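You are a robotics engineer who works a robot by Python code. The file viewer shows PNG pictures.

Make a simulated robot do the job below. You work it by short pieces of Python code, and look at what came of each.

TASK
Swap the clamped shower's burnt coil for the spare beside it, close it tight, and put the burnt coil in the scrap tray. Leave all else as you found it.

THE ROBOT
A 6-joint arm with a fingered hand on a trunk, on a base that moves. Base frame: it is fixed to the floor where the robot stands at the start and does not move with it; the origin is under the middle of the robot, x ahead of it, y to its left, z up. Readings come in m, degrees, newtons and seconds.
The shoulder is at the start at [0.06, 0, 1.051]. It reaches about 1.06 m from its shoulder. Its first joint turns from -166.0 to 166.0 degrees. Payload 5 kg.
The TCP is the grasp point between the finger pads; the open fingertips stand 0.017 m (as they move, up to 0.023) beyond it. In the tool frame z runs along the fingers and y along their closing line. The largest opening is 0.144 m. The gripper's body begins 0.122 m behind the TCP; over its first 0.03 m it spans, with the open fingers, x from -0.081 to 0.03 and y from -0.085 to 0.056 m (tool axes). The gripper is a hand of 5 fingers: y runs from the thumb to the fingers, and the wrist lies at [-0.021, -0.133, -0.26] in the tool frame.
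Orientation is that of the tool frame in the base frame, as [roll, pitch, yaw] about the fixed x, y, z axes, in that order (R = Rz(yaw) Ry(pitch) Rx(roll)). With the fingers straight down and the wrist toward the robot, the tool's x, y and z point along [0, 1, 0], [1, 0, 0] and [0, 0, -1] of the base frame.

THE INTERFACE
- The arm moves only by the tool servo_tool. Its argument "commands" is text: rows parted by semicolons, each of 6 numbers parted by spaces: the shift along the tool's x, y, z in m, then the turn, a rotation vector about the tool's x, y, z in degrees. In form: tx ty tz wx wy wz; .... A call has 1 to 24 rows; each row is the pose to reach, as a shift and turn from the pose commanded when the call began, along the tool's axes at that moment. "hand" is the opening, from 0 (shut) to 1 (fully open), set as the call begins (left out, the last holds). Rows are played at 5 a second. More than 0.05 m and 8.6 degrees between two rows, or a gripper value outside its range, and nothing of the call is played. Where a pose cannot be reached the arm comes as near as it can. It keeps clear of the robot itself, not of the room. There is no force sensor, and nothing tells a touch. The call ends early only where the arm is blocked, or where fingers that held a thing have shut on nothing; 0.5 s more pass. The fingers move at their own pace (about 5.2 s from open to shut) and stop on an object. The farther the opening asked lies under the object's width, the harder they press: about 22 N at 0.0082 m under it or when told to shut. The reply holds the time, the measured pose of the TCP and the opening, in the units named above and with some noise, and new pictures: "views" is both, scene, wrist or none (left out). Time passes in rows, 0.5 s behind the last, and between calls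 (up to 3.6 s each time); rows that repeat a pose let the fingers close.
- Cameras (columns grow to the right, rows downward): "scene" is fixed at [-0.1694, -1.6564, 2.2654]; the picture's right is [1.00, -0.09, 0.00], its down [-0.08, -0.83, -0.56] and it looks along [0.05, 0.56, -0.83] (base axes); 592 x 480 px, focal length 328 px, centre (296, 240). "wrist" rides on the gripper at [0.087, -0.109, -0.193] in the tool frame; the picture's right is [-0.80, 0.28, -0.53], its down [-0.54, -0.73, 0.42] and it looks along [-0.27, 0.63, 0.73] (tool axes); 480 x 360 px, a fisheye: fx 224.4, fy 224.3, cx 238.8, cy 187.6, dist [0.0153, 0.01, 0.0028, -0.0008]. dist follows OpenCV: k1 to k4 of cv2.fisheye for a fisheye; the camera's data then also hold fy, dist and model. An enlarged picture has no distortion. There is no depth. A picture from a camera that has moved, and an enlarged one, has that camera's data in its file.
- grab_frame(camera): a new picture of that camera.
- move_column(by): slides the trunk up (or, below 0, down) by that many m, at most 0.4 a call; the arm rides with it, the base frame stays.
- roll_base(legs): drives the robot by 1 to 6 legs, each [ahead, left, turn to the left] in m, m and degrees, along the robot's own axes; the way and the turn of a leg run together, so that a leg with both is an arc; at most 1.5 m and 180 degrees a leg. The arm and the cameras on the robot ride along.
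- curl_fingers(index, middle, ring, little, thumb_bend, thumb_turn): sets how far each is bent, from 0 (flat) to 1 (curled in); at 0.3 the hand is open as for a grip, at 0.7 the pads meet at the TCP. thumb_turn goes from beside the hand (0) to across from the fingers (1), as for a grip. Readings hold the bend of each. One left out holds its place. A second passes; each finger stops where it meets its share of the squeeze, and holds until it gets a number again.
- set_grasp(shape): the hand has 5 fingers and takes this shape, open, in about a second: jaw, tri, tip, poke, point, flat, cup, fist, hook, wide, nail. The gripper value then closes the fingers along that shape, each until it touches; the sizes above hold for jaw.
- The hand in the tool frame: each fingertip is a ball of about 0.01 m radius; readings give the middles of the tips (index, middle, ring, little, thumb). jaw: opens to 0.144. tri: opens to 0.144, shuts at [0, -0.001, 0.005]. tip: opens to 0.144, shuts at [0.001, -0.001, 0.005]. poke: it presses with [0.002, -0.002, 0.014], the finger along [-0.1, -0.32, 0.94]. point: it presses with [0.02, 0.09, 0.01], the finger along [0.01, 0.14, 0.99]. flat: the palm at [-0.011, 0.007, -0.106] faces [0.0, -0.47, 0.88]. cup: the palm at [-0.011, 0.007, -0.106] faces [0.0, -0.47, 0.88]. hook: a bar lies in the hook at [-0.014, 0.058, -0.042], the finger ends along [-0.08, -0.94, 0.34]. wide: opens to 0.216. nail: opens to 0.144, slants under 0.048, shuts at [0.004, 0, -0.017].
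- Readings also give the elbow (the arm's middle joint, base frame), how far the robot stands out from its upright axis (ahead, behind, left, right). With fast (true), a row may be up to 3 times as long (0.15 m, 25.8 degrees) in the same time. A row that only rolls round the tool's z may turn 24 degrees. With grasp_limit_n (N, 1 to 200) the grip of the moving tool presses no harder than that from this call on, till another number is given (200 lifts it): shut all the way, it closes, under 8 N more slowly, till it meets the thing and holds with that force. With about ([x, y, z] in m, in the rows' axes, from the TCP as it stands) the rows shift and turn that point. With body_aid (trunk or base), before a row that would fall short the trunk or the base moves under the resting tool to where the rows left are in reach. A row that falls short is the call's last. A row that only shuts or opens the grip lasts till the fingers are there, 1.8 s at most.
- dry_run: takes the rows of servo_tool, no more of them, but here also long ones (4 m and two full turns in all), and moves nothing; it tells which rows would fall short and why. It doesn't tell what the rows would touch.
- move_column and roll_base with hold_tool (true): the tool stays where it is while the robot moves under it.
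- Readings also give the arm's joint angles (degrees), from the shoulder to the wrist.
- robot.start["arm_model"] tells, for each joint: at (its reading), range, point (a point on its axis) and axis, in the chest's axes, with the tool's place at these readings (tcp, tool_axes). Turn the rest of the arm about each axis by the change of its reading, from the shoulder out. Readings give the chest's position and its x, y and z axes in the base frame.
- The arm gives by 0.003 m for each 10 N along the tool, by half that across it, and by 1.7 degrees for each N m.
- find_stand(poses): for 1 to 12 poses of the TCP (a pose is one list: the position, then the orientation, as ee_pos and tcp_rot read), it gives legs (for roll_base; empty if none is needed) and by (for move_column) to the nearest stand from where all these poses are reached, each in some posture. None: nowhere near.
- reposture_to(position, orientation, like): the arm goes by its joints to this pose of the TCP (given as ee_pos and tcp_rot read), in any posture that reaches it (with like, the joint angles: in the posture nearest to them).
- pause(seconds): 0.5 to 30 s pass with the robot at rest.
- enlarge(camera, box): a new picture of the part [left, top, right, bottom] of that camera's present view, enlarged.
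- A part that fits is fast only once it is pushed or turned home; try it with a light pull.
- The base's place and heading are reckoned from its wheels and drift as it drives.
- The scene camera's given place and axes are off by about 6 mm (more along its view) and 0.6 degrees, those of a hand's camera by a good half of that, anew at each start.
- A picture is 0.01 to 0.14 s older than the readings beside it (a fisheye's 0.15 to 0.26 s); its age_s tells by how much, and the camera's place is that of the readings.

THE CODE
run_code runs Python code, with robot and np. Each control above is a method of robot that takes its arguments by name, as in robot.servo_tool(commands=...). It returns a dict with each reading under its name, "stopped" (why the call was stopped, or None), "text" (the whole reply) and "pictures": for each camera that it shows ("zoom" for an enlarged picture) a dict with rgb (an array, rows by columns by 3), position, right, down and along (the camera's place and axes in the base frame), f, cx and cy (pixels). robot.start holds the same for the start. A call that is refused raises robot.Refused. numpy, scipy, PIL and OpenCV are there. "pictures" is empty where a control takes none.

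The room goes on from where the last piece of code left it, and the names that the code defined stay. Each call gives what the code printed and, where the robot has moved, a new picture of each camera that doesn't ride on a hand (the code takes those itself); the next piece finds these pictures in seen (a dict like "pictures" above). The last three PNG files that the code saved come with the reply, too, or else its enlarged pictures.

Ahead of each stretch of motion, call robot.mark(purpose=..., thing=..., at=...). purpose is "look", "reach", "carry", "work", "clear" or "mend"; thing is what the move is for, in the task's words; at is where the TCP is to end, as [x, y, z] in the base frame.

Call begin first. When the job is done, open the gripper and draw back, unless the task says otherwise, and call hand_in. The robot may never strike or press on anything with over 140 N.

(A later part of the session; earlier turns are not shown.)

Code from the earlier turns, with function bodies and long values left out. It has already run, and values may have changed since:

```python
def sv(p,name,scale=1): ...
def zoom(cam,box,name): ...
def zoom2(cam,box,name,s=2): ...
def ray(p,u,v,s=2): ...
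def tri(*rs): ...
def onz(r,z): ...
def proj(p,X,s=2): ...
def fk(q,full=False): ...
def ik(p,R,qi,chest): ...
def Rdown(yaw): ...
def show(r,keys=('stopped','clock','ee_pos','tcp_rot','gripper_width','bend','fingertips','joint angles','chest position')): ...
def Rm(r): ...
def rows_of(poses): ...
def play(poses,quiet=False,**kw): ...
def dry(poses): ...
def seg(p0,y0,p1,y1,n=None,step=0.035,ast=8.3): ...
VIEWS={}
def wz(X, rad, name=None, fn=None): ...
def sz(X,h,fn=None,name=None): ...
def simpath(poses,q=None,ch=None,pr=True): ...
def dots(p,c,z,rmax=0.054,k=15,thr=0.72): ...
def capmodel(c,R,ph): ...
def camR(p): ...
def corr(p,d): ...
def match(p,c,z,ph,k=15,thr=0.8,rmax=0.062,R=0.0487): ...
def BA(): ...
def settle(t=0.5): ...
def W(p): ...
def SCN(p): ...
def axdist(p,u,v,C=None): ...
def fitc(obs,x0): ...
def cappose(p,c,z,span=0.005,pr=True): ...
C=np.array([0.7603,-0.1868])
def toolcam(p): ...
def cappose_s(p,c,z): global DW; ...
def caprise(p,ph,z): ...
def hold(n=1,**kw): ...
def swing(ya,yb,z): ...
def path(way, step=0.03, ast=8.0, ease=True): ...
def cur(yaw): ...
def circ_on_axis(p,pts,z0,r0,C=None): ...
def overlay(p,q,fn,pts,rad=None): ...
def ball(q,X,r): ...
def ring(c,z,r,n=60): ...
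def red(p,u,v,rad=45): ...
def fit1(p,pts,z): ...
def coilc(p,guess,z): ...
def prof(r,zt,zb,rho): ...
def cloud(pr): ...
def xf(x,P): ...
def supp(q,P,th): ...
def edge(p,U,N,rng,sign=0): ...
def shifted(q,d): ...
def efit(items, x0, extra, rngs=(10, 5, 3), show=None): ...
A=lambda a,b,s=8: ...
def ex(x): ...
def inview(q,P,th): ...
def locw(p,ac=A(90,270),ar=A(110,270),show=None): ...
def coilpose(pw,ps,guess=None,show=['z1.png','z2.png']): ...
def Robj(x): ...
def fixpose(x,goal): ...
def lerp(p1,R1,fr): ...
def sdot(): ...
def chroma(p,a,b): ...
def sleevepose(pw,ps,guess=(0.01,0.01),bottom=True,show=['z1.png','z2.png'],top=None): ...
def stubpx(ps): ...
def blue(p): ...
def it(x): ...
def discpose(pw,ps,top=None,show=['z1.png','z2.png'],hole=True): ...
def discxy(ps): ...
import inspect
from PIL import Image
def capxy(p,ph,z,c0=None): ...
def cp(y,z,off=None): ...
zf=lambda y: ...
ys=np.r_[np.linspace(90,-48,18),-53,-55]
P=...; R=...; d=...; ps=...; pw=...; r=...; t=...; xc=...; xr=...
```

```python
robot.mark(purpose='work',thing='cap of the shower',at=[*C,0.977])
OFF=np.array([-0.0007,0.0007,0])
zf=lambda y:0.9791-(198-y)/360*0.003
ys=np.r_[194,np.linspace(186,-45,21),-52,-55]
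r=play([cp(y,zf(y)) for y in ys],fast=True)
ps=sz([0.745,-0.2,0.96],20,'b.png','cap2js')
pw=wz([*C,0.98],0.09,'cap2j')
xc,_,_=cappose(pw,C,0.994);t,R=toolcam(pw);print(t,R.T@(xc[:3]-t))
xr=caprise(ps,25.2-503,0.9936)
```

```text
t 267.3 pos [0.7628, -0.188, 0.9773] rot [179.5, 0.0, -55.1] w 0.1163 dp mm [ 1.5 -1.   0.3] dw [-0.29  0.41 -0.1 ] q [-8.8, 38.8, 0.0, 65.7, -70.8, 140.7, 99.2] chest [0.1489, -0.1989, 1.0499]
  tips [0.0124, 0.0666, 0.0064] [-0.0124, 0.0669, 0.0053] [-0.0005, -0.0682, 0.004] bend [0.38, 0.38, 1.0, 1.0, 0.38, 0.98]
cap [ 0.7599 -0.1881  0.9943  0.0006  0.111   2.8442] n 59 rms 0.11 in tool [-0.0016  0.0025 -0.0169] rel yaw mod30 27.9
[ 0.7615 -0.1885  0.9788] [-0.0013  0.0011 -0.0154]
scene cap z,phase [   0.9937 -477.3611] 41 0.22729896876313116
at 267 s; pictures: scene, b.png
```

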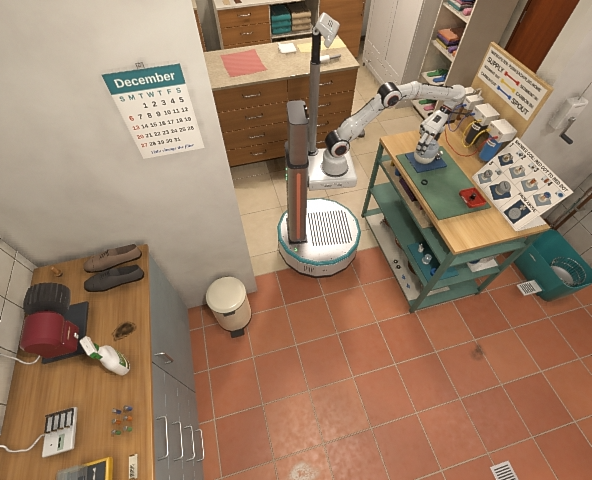

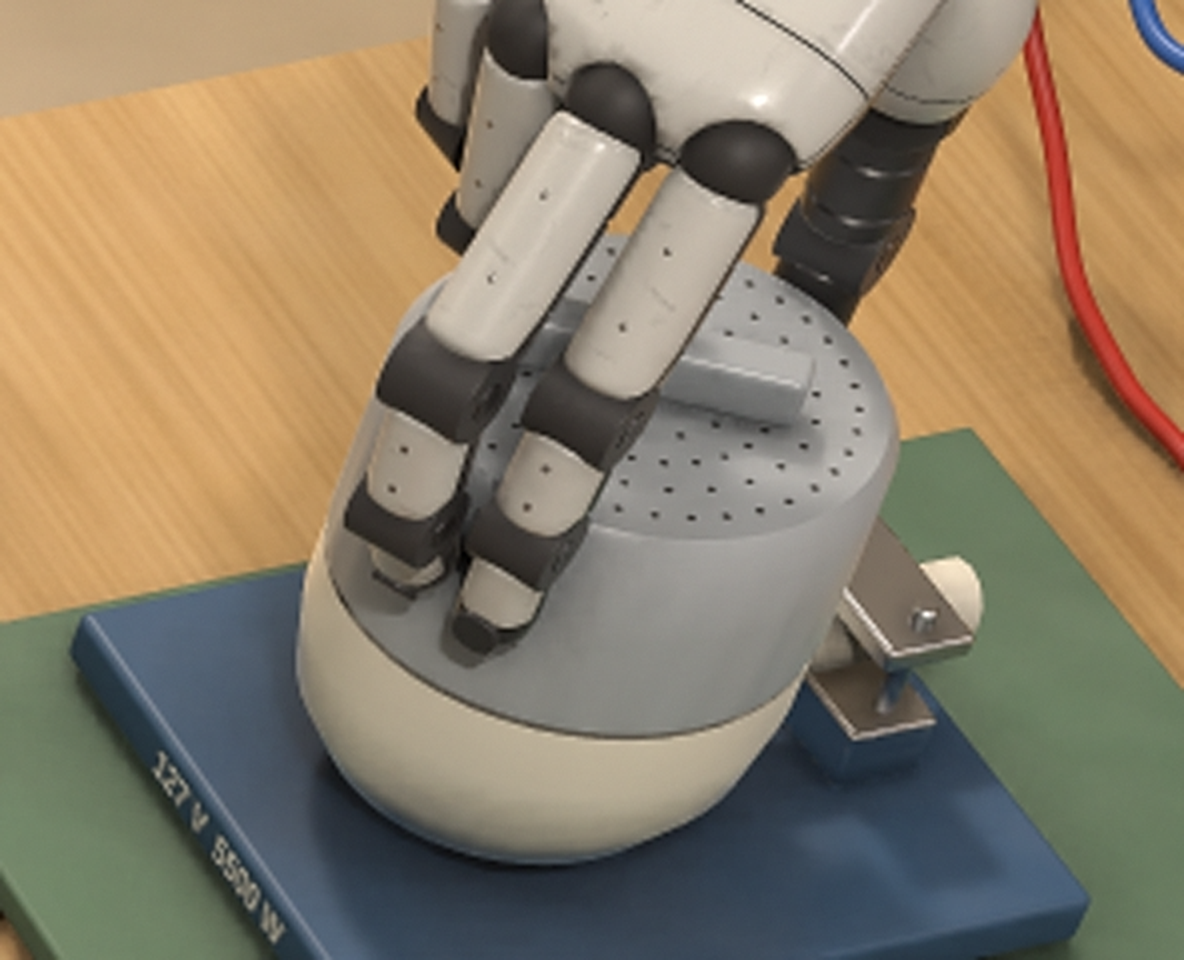

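```python
robot.mark(purpose='reach',thing='cap of the shower',at=[*C,0.9777])
r=hold(1,hand=1.0)
if r['gripper_width']<0.134: r=hold(1)
assert r['gripper_width']>=0.134
r=play(swing(-55,198,0.9777));assert r['stopped'] is None
r=hold(2,hand=0.0)
ps=sz([0.745,-0.2,0.96],20,None,'cap2ks');xr=caprise(ps,-477.4,0.9937);PH0=xr[1]
pw=wz([*C,0.98],0.09,'cap2k')
xc,_,_=cappose(pw,C,0.994);t,R=toolcam(pw);loc=R.T@(xc[:3]-t);print(t,loc)
assert 0.105<r['gripper_width']<0.13 and np.linalg.norm(loc[:2])<0.005
OFF=np.array([loc[0]*0.6,loc[1]-0.0007,0])
robot.mark(purpose='work',thing='cap of the shower',at=[*C,0.9753])
zf=lambda y:0.9773-(198-y)/360*0.003
ys=np.r_[194,np.linspace(186,16,16),8,4]
r=play([cp(y,zf(y)) for y in ys],fast=True)
ps=sz([0.745,-0.2,0.96],20,'b.png','cap2ls')
pw=wz([*C,0.98],0.09,'cap2l')
xc,_,_=cappose(pw,C,0.992);t,R=toolcam(pw);print(t,R.T@(xc[:3]-t))
xr=caprise(ps,PH0-194,0.9921)
```

```text
t 269.6 pos [0.7624, -0.1879, 0.9776] rot [179.8, 0.0, -55.1] w 0.1387 dp mm [ 1.1 -0.9  0.6] dw [-0.11  0.16 -0.1 ] q [-8.7, 38.6, 0.0, 65.9, -70.3, 140.3, 99.1] chest [0.1486, -0.1988, 1.0499]
  tips [0.0117, 0.0812, 0.0047] [-0.0127, 0.0823, 0.0058] [0.0001, -0.0826, 0.0016] bend [0.3, 0.3, 0.95, 0.96, 0.15, 0.97]
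t 274.2 pos [0.761, -0.1902, 0.9775] rot [179.8, -0.1, -162.0] w 0.1387 dp mm [ 0.7 -3.4 -0.2] dw [ 0.16  0.16 -0.  ] q [10.7, 32.2, 0.0, 75.8, -4.1, 111.4, -159.5] chest [0.1486, -0.1993, 1.0499]
  tips [0.0117, 0.0812, 0.0047] [-0.0127, 0.0823, 0.0058] [0.0001, -0.0826, 0.0016] bend [0.3, 0.3, 0.95, 0.96, 0.15, 0.97]
t 276.3 pos [0.7611, -0.1901, 0.9774] rot [179.8, -0.2, -162.2] w 0.1181 dp mm [ 0.8 -3.3 -0.3] dw [ 0.13  0.25 -0.2 ] q [10.7, 32.4, 0.0, 75.6, -4.2, 111.6, -159.3] chest [0.1486, -0.1993, 1.0499]
  tips [0.012, 0.0676, 0.0063] [-0.0115, 0.068, 0.0055] [0.0006, -0.0673, 0.005] bend [0.38, 0.38, 1.0, 1.0, 0.37, 0.98]
scene cap z,phase [   0.9936 -477.6228] 69 0.26674191684118925
cap [ 0.7593 -0.1881  0.9924 -0.0953  0.0557  2.586 ] n 56 rms 0.14 in tool [ 0.0012  0.0025 -0.0149] rel yaw mod30 14.8
[ 0.7602 -0.1904  0.9781] [ 0.0002  0.0025 -0.0142]
t 280.9 pos [0.759, -0.1855, 0.9751] rot [179.8, 0.0, 4.4] w 0.1159 dp mm [-1.  -0.4 -0.6] dw [-0.2  -0.01  0.4 ] q [-15.1, 18.6, 0.0, 96.1, -64.7, 91.5, 86.7] chest [0.1484, -0.1987, 1.0499]
  tips [0.013, 0.0692, 0.0064] [-0.0112, 0.0686, 0.0063] [-0.0006, -0.0684, 0.0039] bend [0.38, 0.38, 1.0, 1.0, 0.38, 0.99]
cap [ 0.7613 -0.1872  0.9909 -0.0494  0.1088 19.5368] n 46 rms 0.11 in tool [ 0.0021  0.002  -0.0158] rel yaw mod30 15.1
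[ 0.7605 -0.1849  0.9761] [ 0.0006  0.0024 -0.0147]
scene cap z,phase [   0.992  -670.6203] 41 0.17901717783839063
at 281 s; pictures: scene, b.png
```

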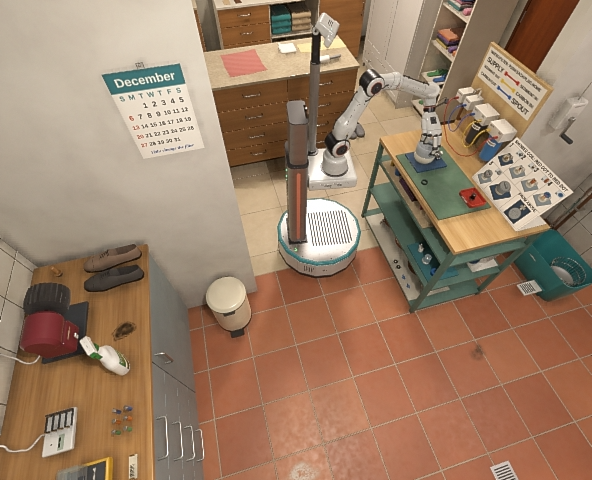

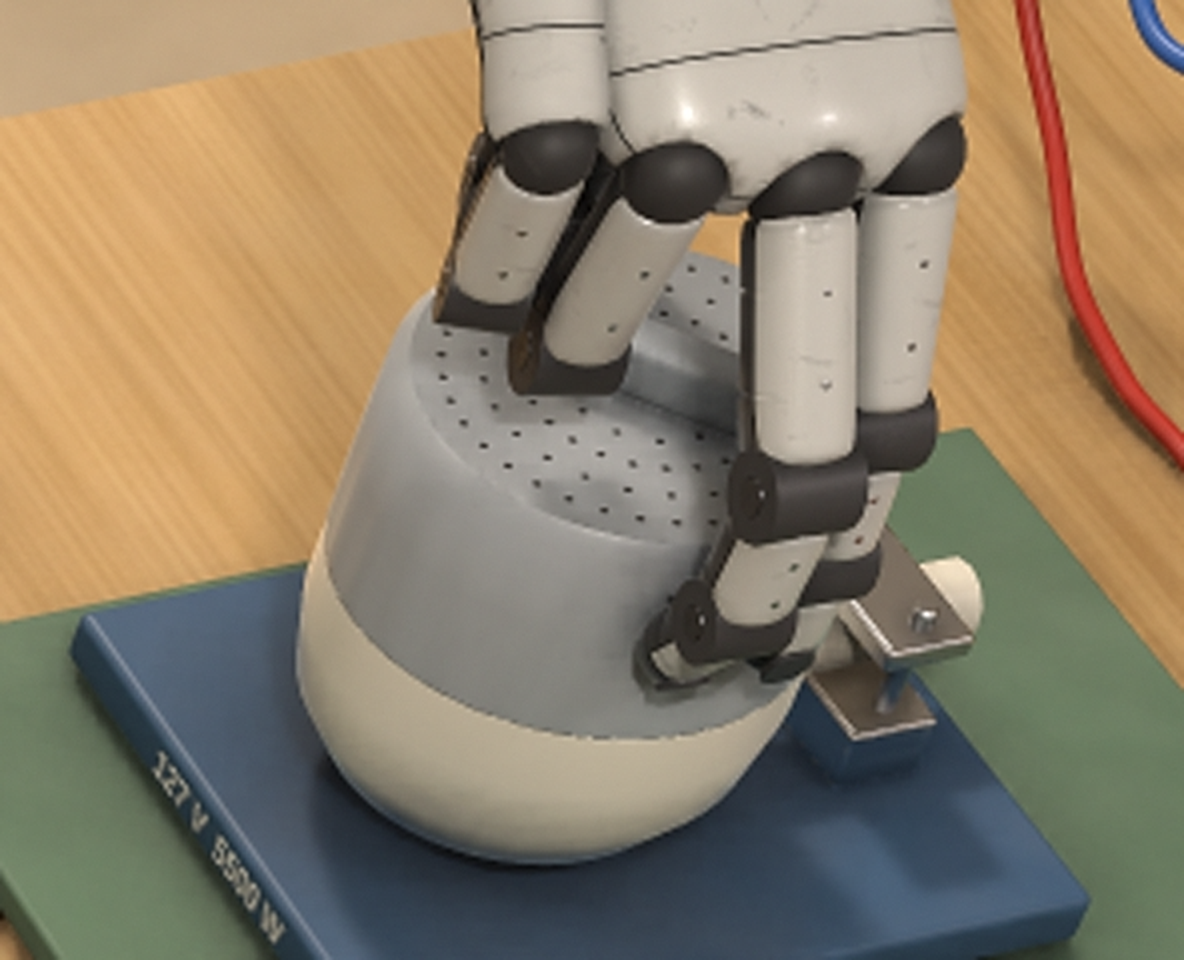

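```python
r=play([cp(y,zf(y)) for y in (0,-6,-12,-17,-21,-25,-28)])
settle()
ps=sz([0.745,-0.2,0.96],20,'b.png','cap2ms')
pw=wz([*C,0.98],0.09,'cap2m')
xc,_,_=cappose(pw,C,0.992);t,R=toolcam(pw);print(t,R.T@(xc[:3]-t))
ph=xc[5]-30*np.round((xc[5]+697)/30)
xr=caprise(ps,ph,0.9919)
```

```text
t 282.8 pos [0.7629, -0.1872, 0.9756] rot [179.8, 0.2, -25.2] w 0.1165 dp mm [ 1.9 -2.   0.2] dw [-0.09  0.27  2.8 ] q [-13.1, 29.6, 0.0, 80.1, -67.3, 116.7, 93.4] chest [0.1498, -0.1985, 1.0497]
  tips [0.0137, 0.0671, 0.0064] [-0.0116, 0.0696, 0.0054] [-0.004, -0.0678, 0.0039] bend [0.38, 0.37, 1.0, 1.0, 0.38, 1.0]
settled [0.7629, -0.1874, 0.9759] [179.9, 0.2, -25.0] w 0.1165 dp [ 1.9 -2.2  0.5] dw [-0.    0.22  3.  ]
cap [ 0.7591 -0.189   0.9917 -0.0522 -0.1236 24.6483] n 56 rms 0.11 in tool [-0.0028  0.0031 -0.0158] rel yaw mod30 19.6
[ 0.7612 -0.1877  0.9774] [-0.0014  0.0021 -0.0143]
scene cap z,phase [   0.9917 -695.4803] 31 0.3097955830471764
at 283 s; pictures: scene, b.png
```

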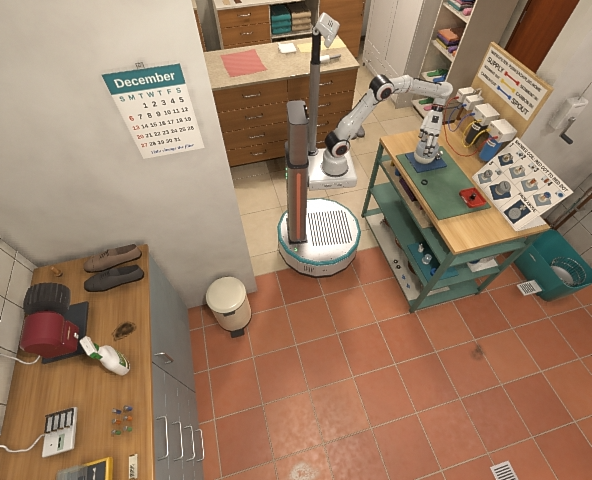

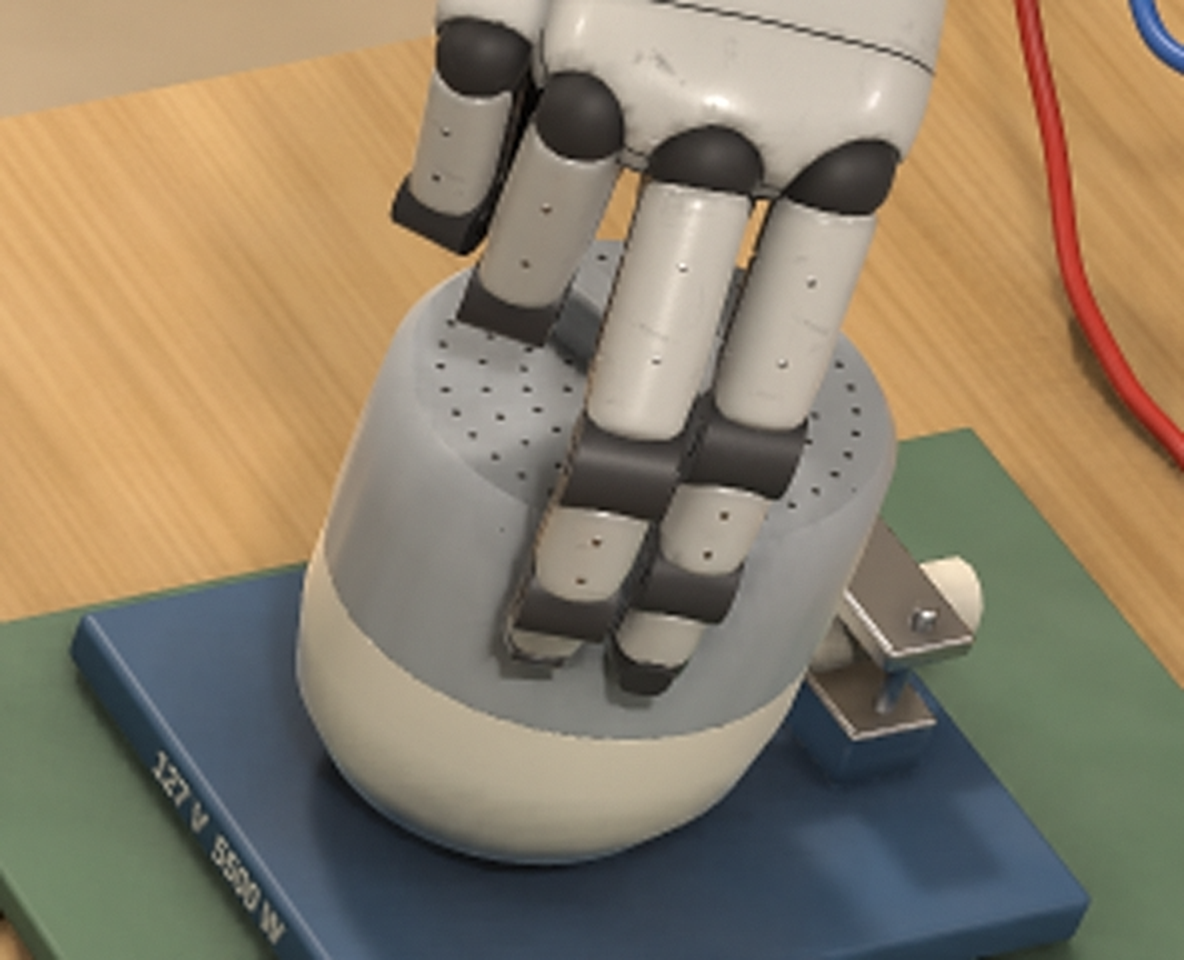

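```python
import io,contextlib
def q_(k,ph,z):
    with contextlib.redirect_stdout(io.StringIO()): x=caprise(VIEWS[k],ph,z)
    return x
for k,deg in (('s2',0),('s3',0),('sc30',80),('sc110',160),('sc195',245)):
    try:
        x=q_(k,10.1+deg,0.9918+deg/360*0.003);print(k,round(x[0]*1e3,3),round(x[1],2),'-> z at tight',round(x[0]*1e3-(x[1]-10.1)/120,3),VIEWS[k]['f'])
    except Exception as e: print(k,e)
for k,ph in (('cap2fs',25.1),('cap2gs',-75),('cap2hs',-224.5),('cap2is',-224.9),('cap2js',-477.4),('cap2ks',-477.6),('cap2ls',-670.6),('cap2ms',-695.4)):
    x=q_(k,ph,0.9918+(ph+695)/360*0.003);print(k,round(x[0]*1e3,3),round(x[1],2),'-> z at stop',round(x[0]*1e3-(x[1]+695.4)/120,3))
```

```text
s2 too many indices for array: array is 1-dimensional, but 2 were indexed
s3 too many indices for array: array is 1-dimensional, but 2 were indexed
sc30 992.51 90.65 -> z at tight 991.838 3938.0
sc110 993.131 170.13 -> z at tight 991.798 3938.0
sc195 993.854 255.13 -> z at tight 991.812 3938.0
cap2fs 997.817 25.13 -> z at stop 991.813
cap2gs 996.994 -75.04 -> z at stop 991.825
cap2hs 995.703 -224.48 -> z at stop 991.778
cap2is 995.723 -224.94 -> z at stop 991.803
cap2js 993.685 -477.36 -> z at stop 991.868
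cap2ks 993.611 -477.62 -> z at stop 991.797
cap2ls 992.003 -670.62 -> z at stop 991.796
cap2ms 991.75 -695.48 -> z at stop 991.75
at 283 s; pictures: none, as the robot has not moved
```

```python
END=[0.60,-0.19,1.12]
robot.mark(purpose='clear',thing='cap of the shower',at=END)
r=hold(1,hand=1.0)
if r['gripper_width']<0.134: r=hold(1)
assert r['gripper_width']>=0.134
P=path([cur(-28),[*C,1.03,-22],[0.74,-0.187,1.085,-5],[*END,45]],step=0.03)
d=robot.dry_run(commands=rows_of(P));print(len(P),d['text'][:100])
if 'every row' in d['text']: r=play(P)
ps=sz([0.745,-0.2,0.96],20,'a.png','fin1');xr=caprise(ps,-695.4,0.9918);print(xr[0]*1e3)
sz([0.93,-0.5,0.87],18,'b.png','fin2');sz([0.9,-0.22,0.9],70,'c.png','fin3');
```

```text
t 285.0 pos [0.7605, -0.1854, 0.9764] rot [179.8, 0.2, -28.1] w 0.1435 dp mm [-0.5 -0.2  1. ] dw [-0.08  0.27 -0.1 ] q [-12.8, 30.4, 0.0, 78.9, -67.5, 119.0, 94.0] chest [0.1479, -0.1983, 1.0502]
  tips [0.0134, 0.0818, 0.0052] [-0.0124, 0.0817, 0.0061] [-0.0003, -0.0818, 0.0031] bend [0.3, 0.3, 0.96, 0.96, 0.31, 0.97]
13 every row is in reach
fingertips at the last pose, as now bent (base frame): [[0.667, -0.239, 1.115]
t 288.4 pos [0.5974, -0.1886, 1.1216] rot [180.0, 0.1, 45.1] w 0.1434 dp mm [-2.6  1.4  1.6] dw [-0.07  0.07  0.1 ] q [-16.9, -25.4, 0.0, 121.6, -58.1, 81.3, 47.6] chest [0.147, -0.1977, 1.0511]
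  tips [0.0134, 0.0818, 0.0052] [-0.0124, 0.0817, 0.0061] [-0.0003, -0.0818, 0.0031] bend [0.3, 0.3, 0.95, 0.96, 0.3, 0.97]
scene cap z,phase [   0.9918 -695.414 ] 77 0.2042730321816533
991.8054090397243
at 288 s; pictures: scene, a.png, b.png, c.png
```

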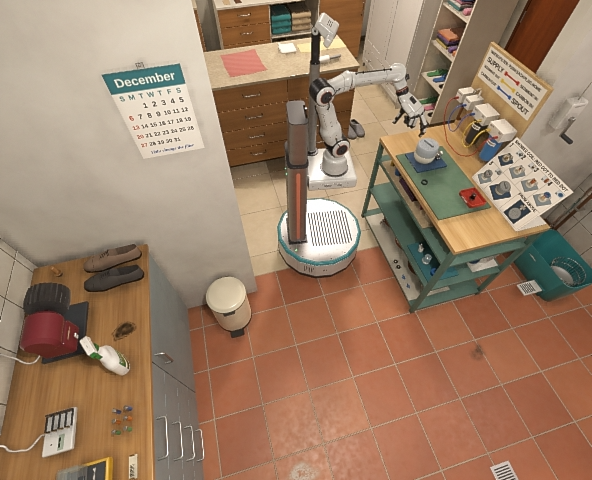

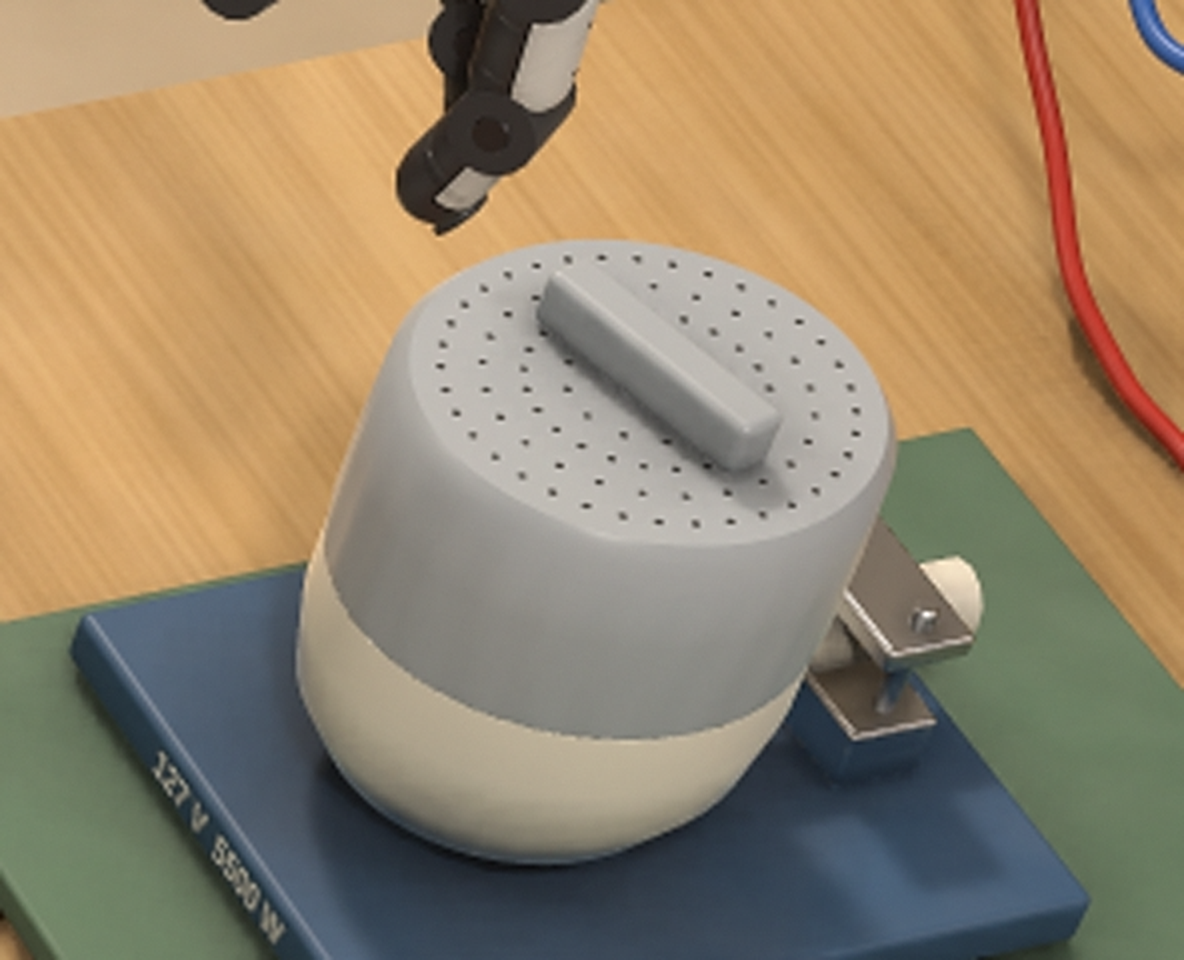

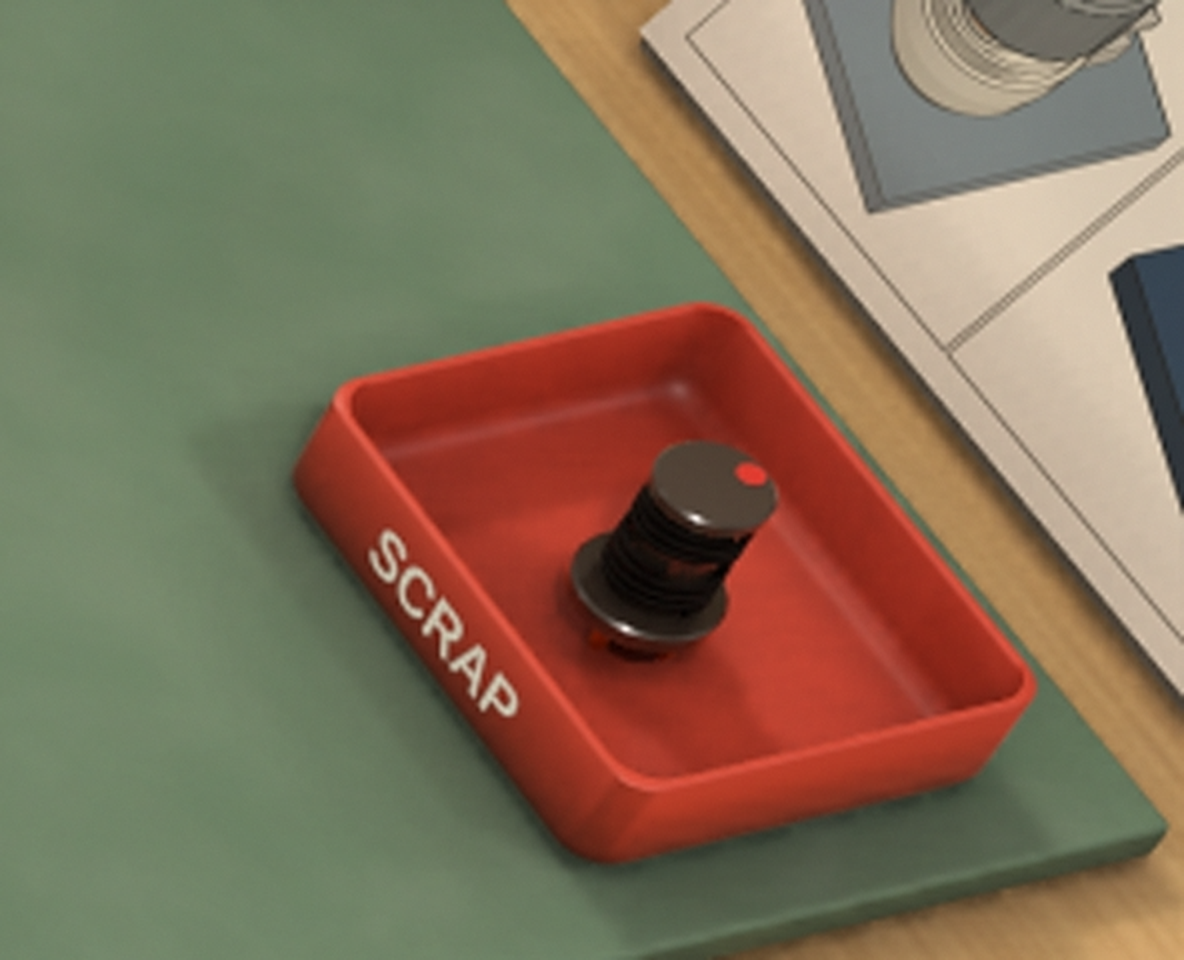

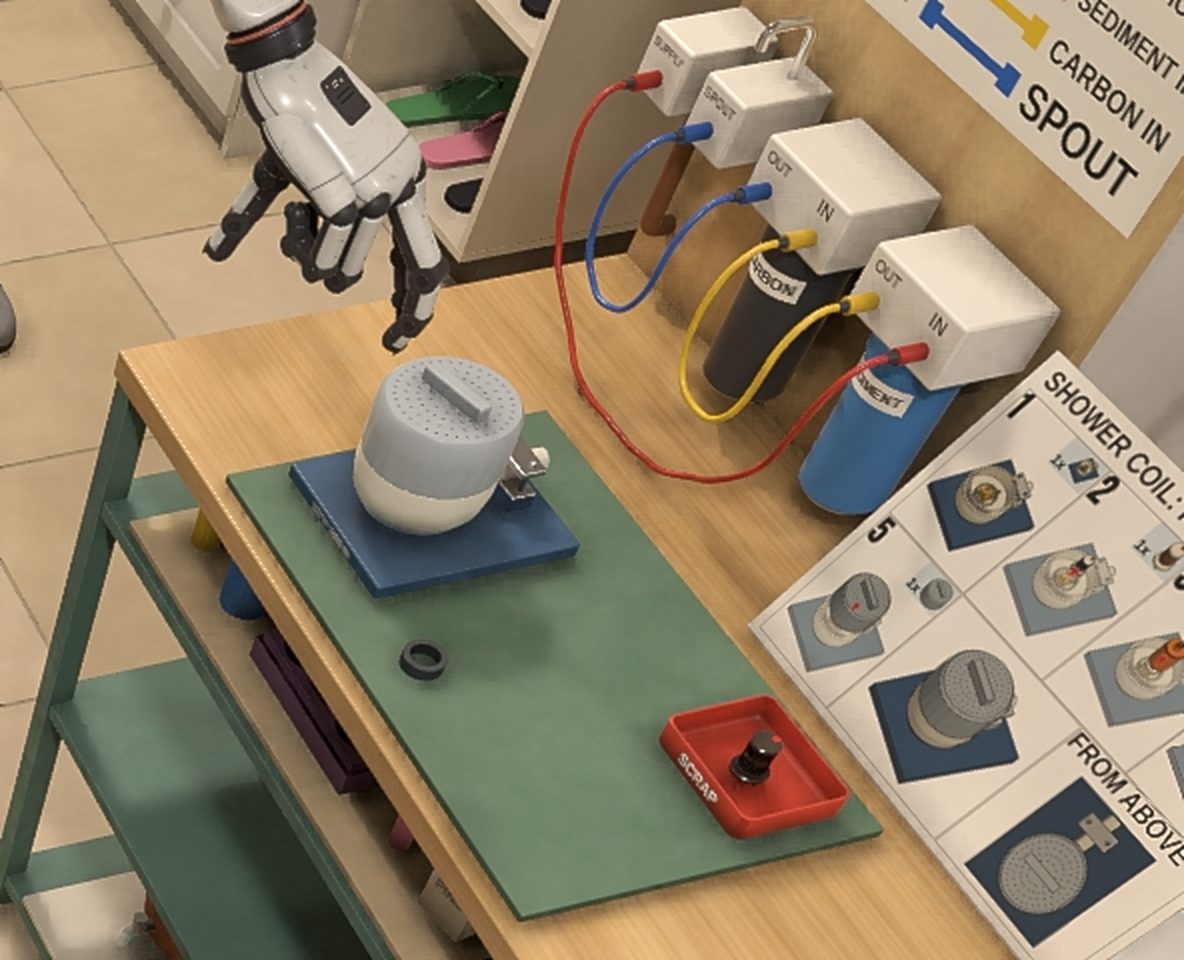

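```python
import cv2
a=robot.start['pictures']['scene']['rgb'].astype(float);b=robot.grab_frame(camera='scene')['pictures']['scene']['rgb'].astype(float)
b2=b*a.mean((0,1))/b.mean((0,1))
d=np.abs(cv2.GaussianBlur(a-b2,(0,0),0.8)).max(2)
o=b*0.5;o[d>22]=[255,0,255]
Image.fromarray(o.astype(np.uint8)).resize((1184,960),Image.NEAREST).save('a.png')
Image.fromarray(np.hstack([a[60:280,370:580],b[60:280,370:580]]).astype(np.uint8)).resize((1680,880),Image.BICUBIC).save('b.png')
```

```text
at 288 s; pictures: a.png, b.png
```

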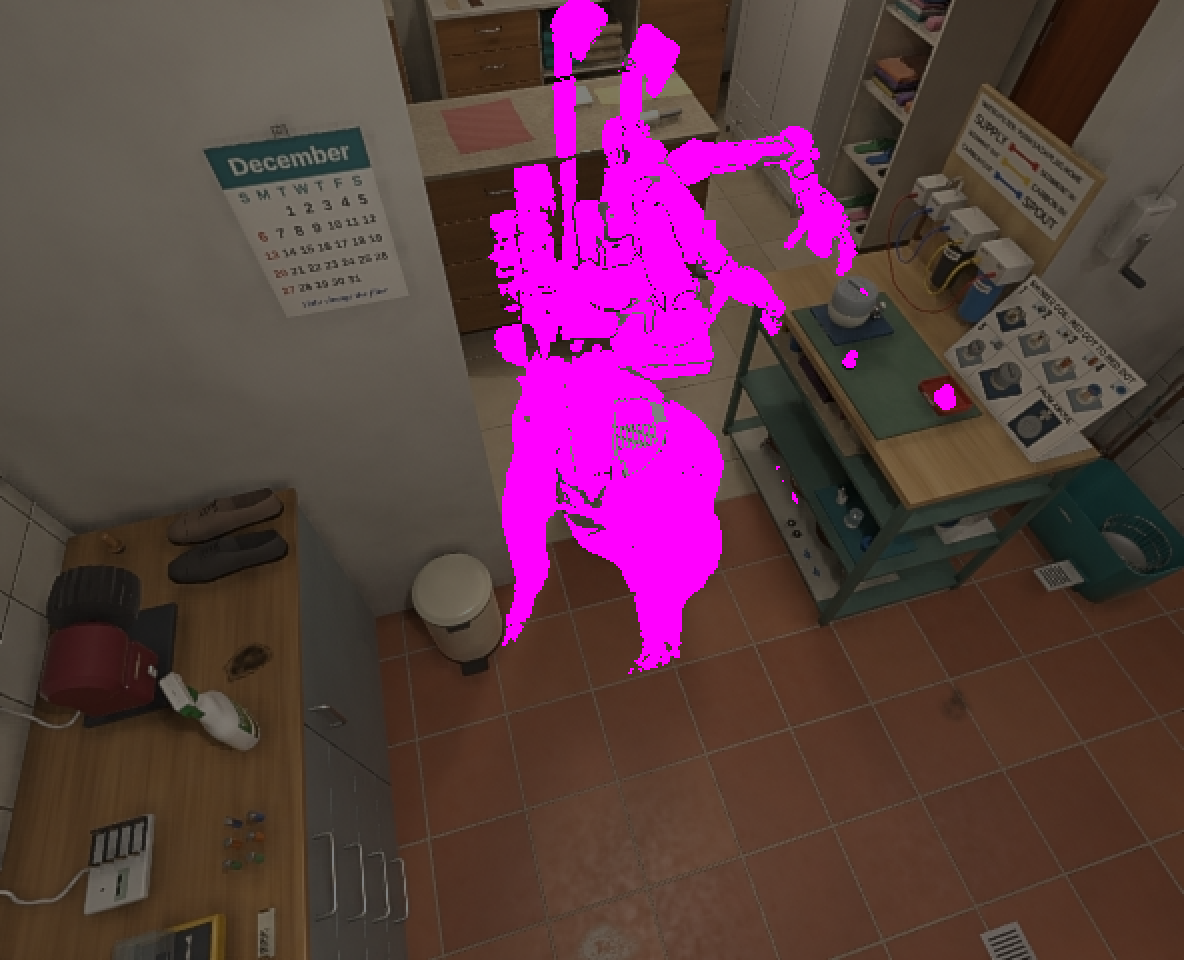

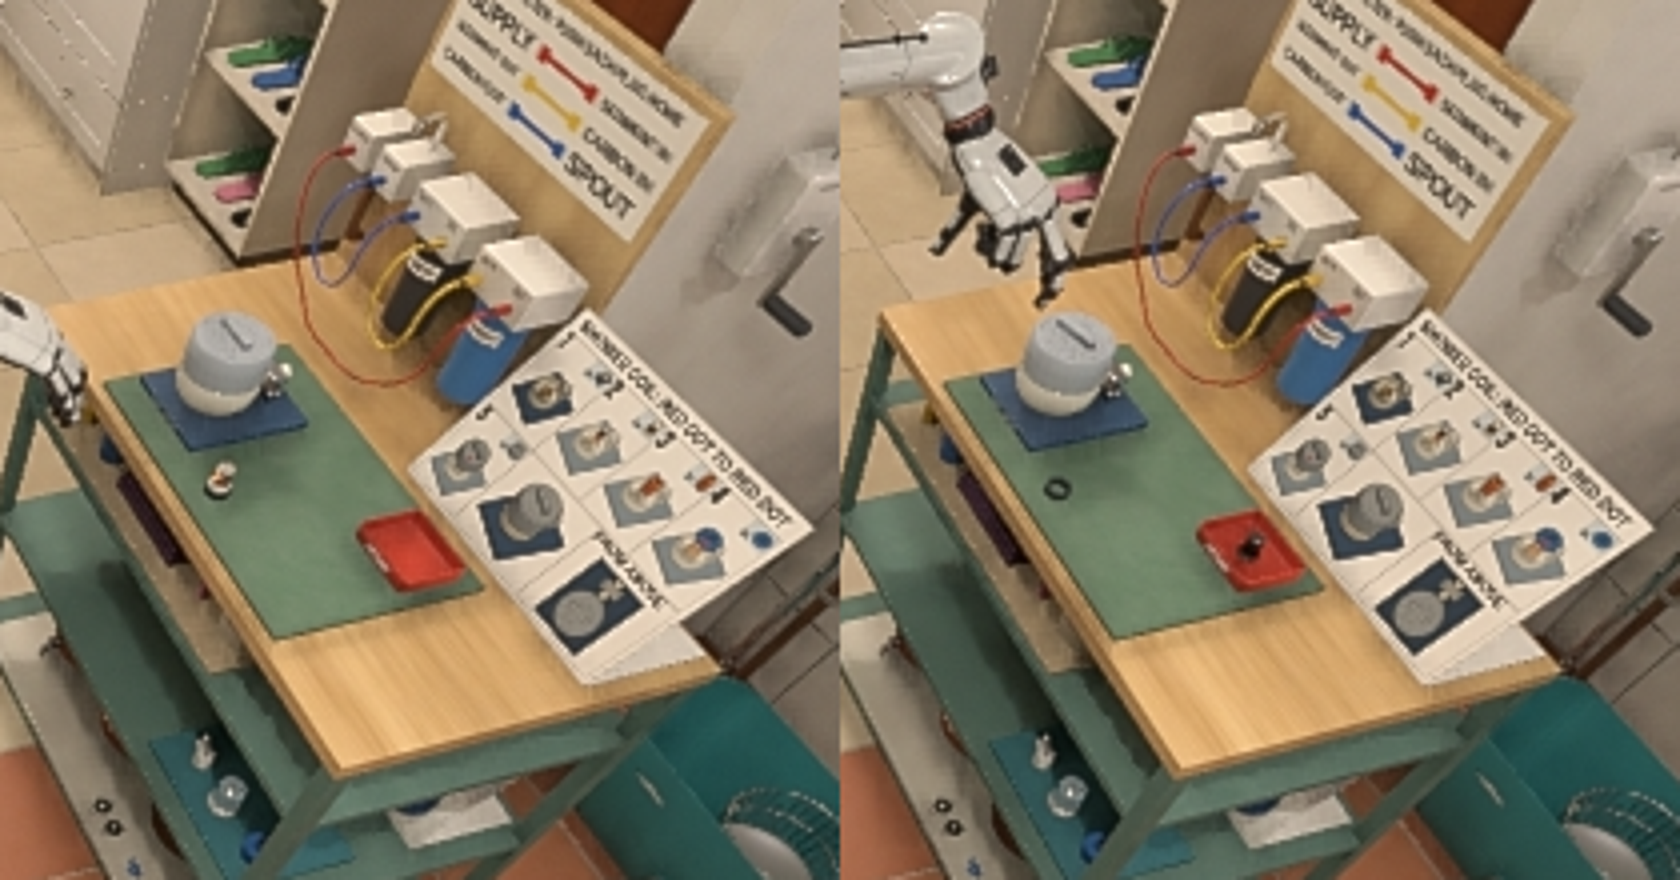

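Request:
hand_in()

```text
Handed in.
```

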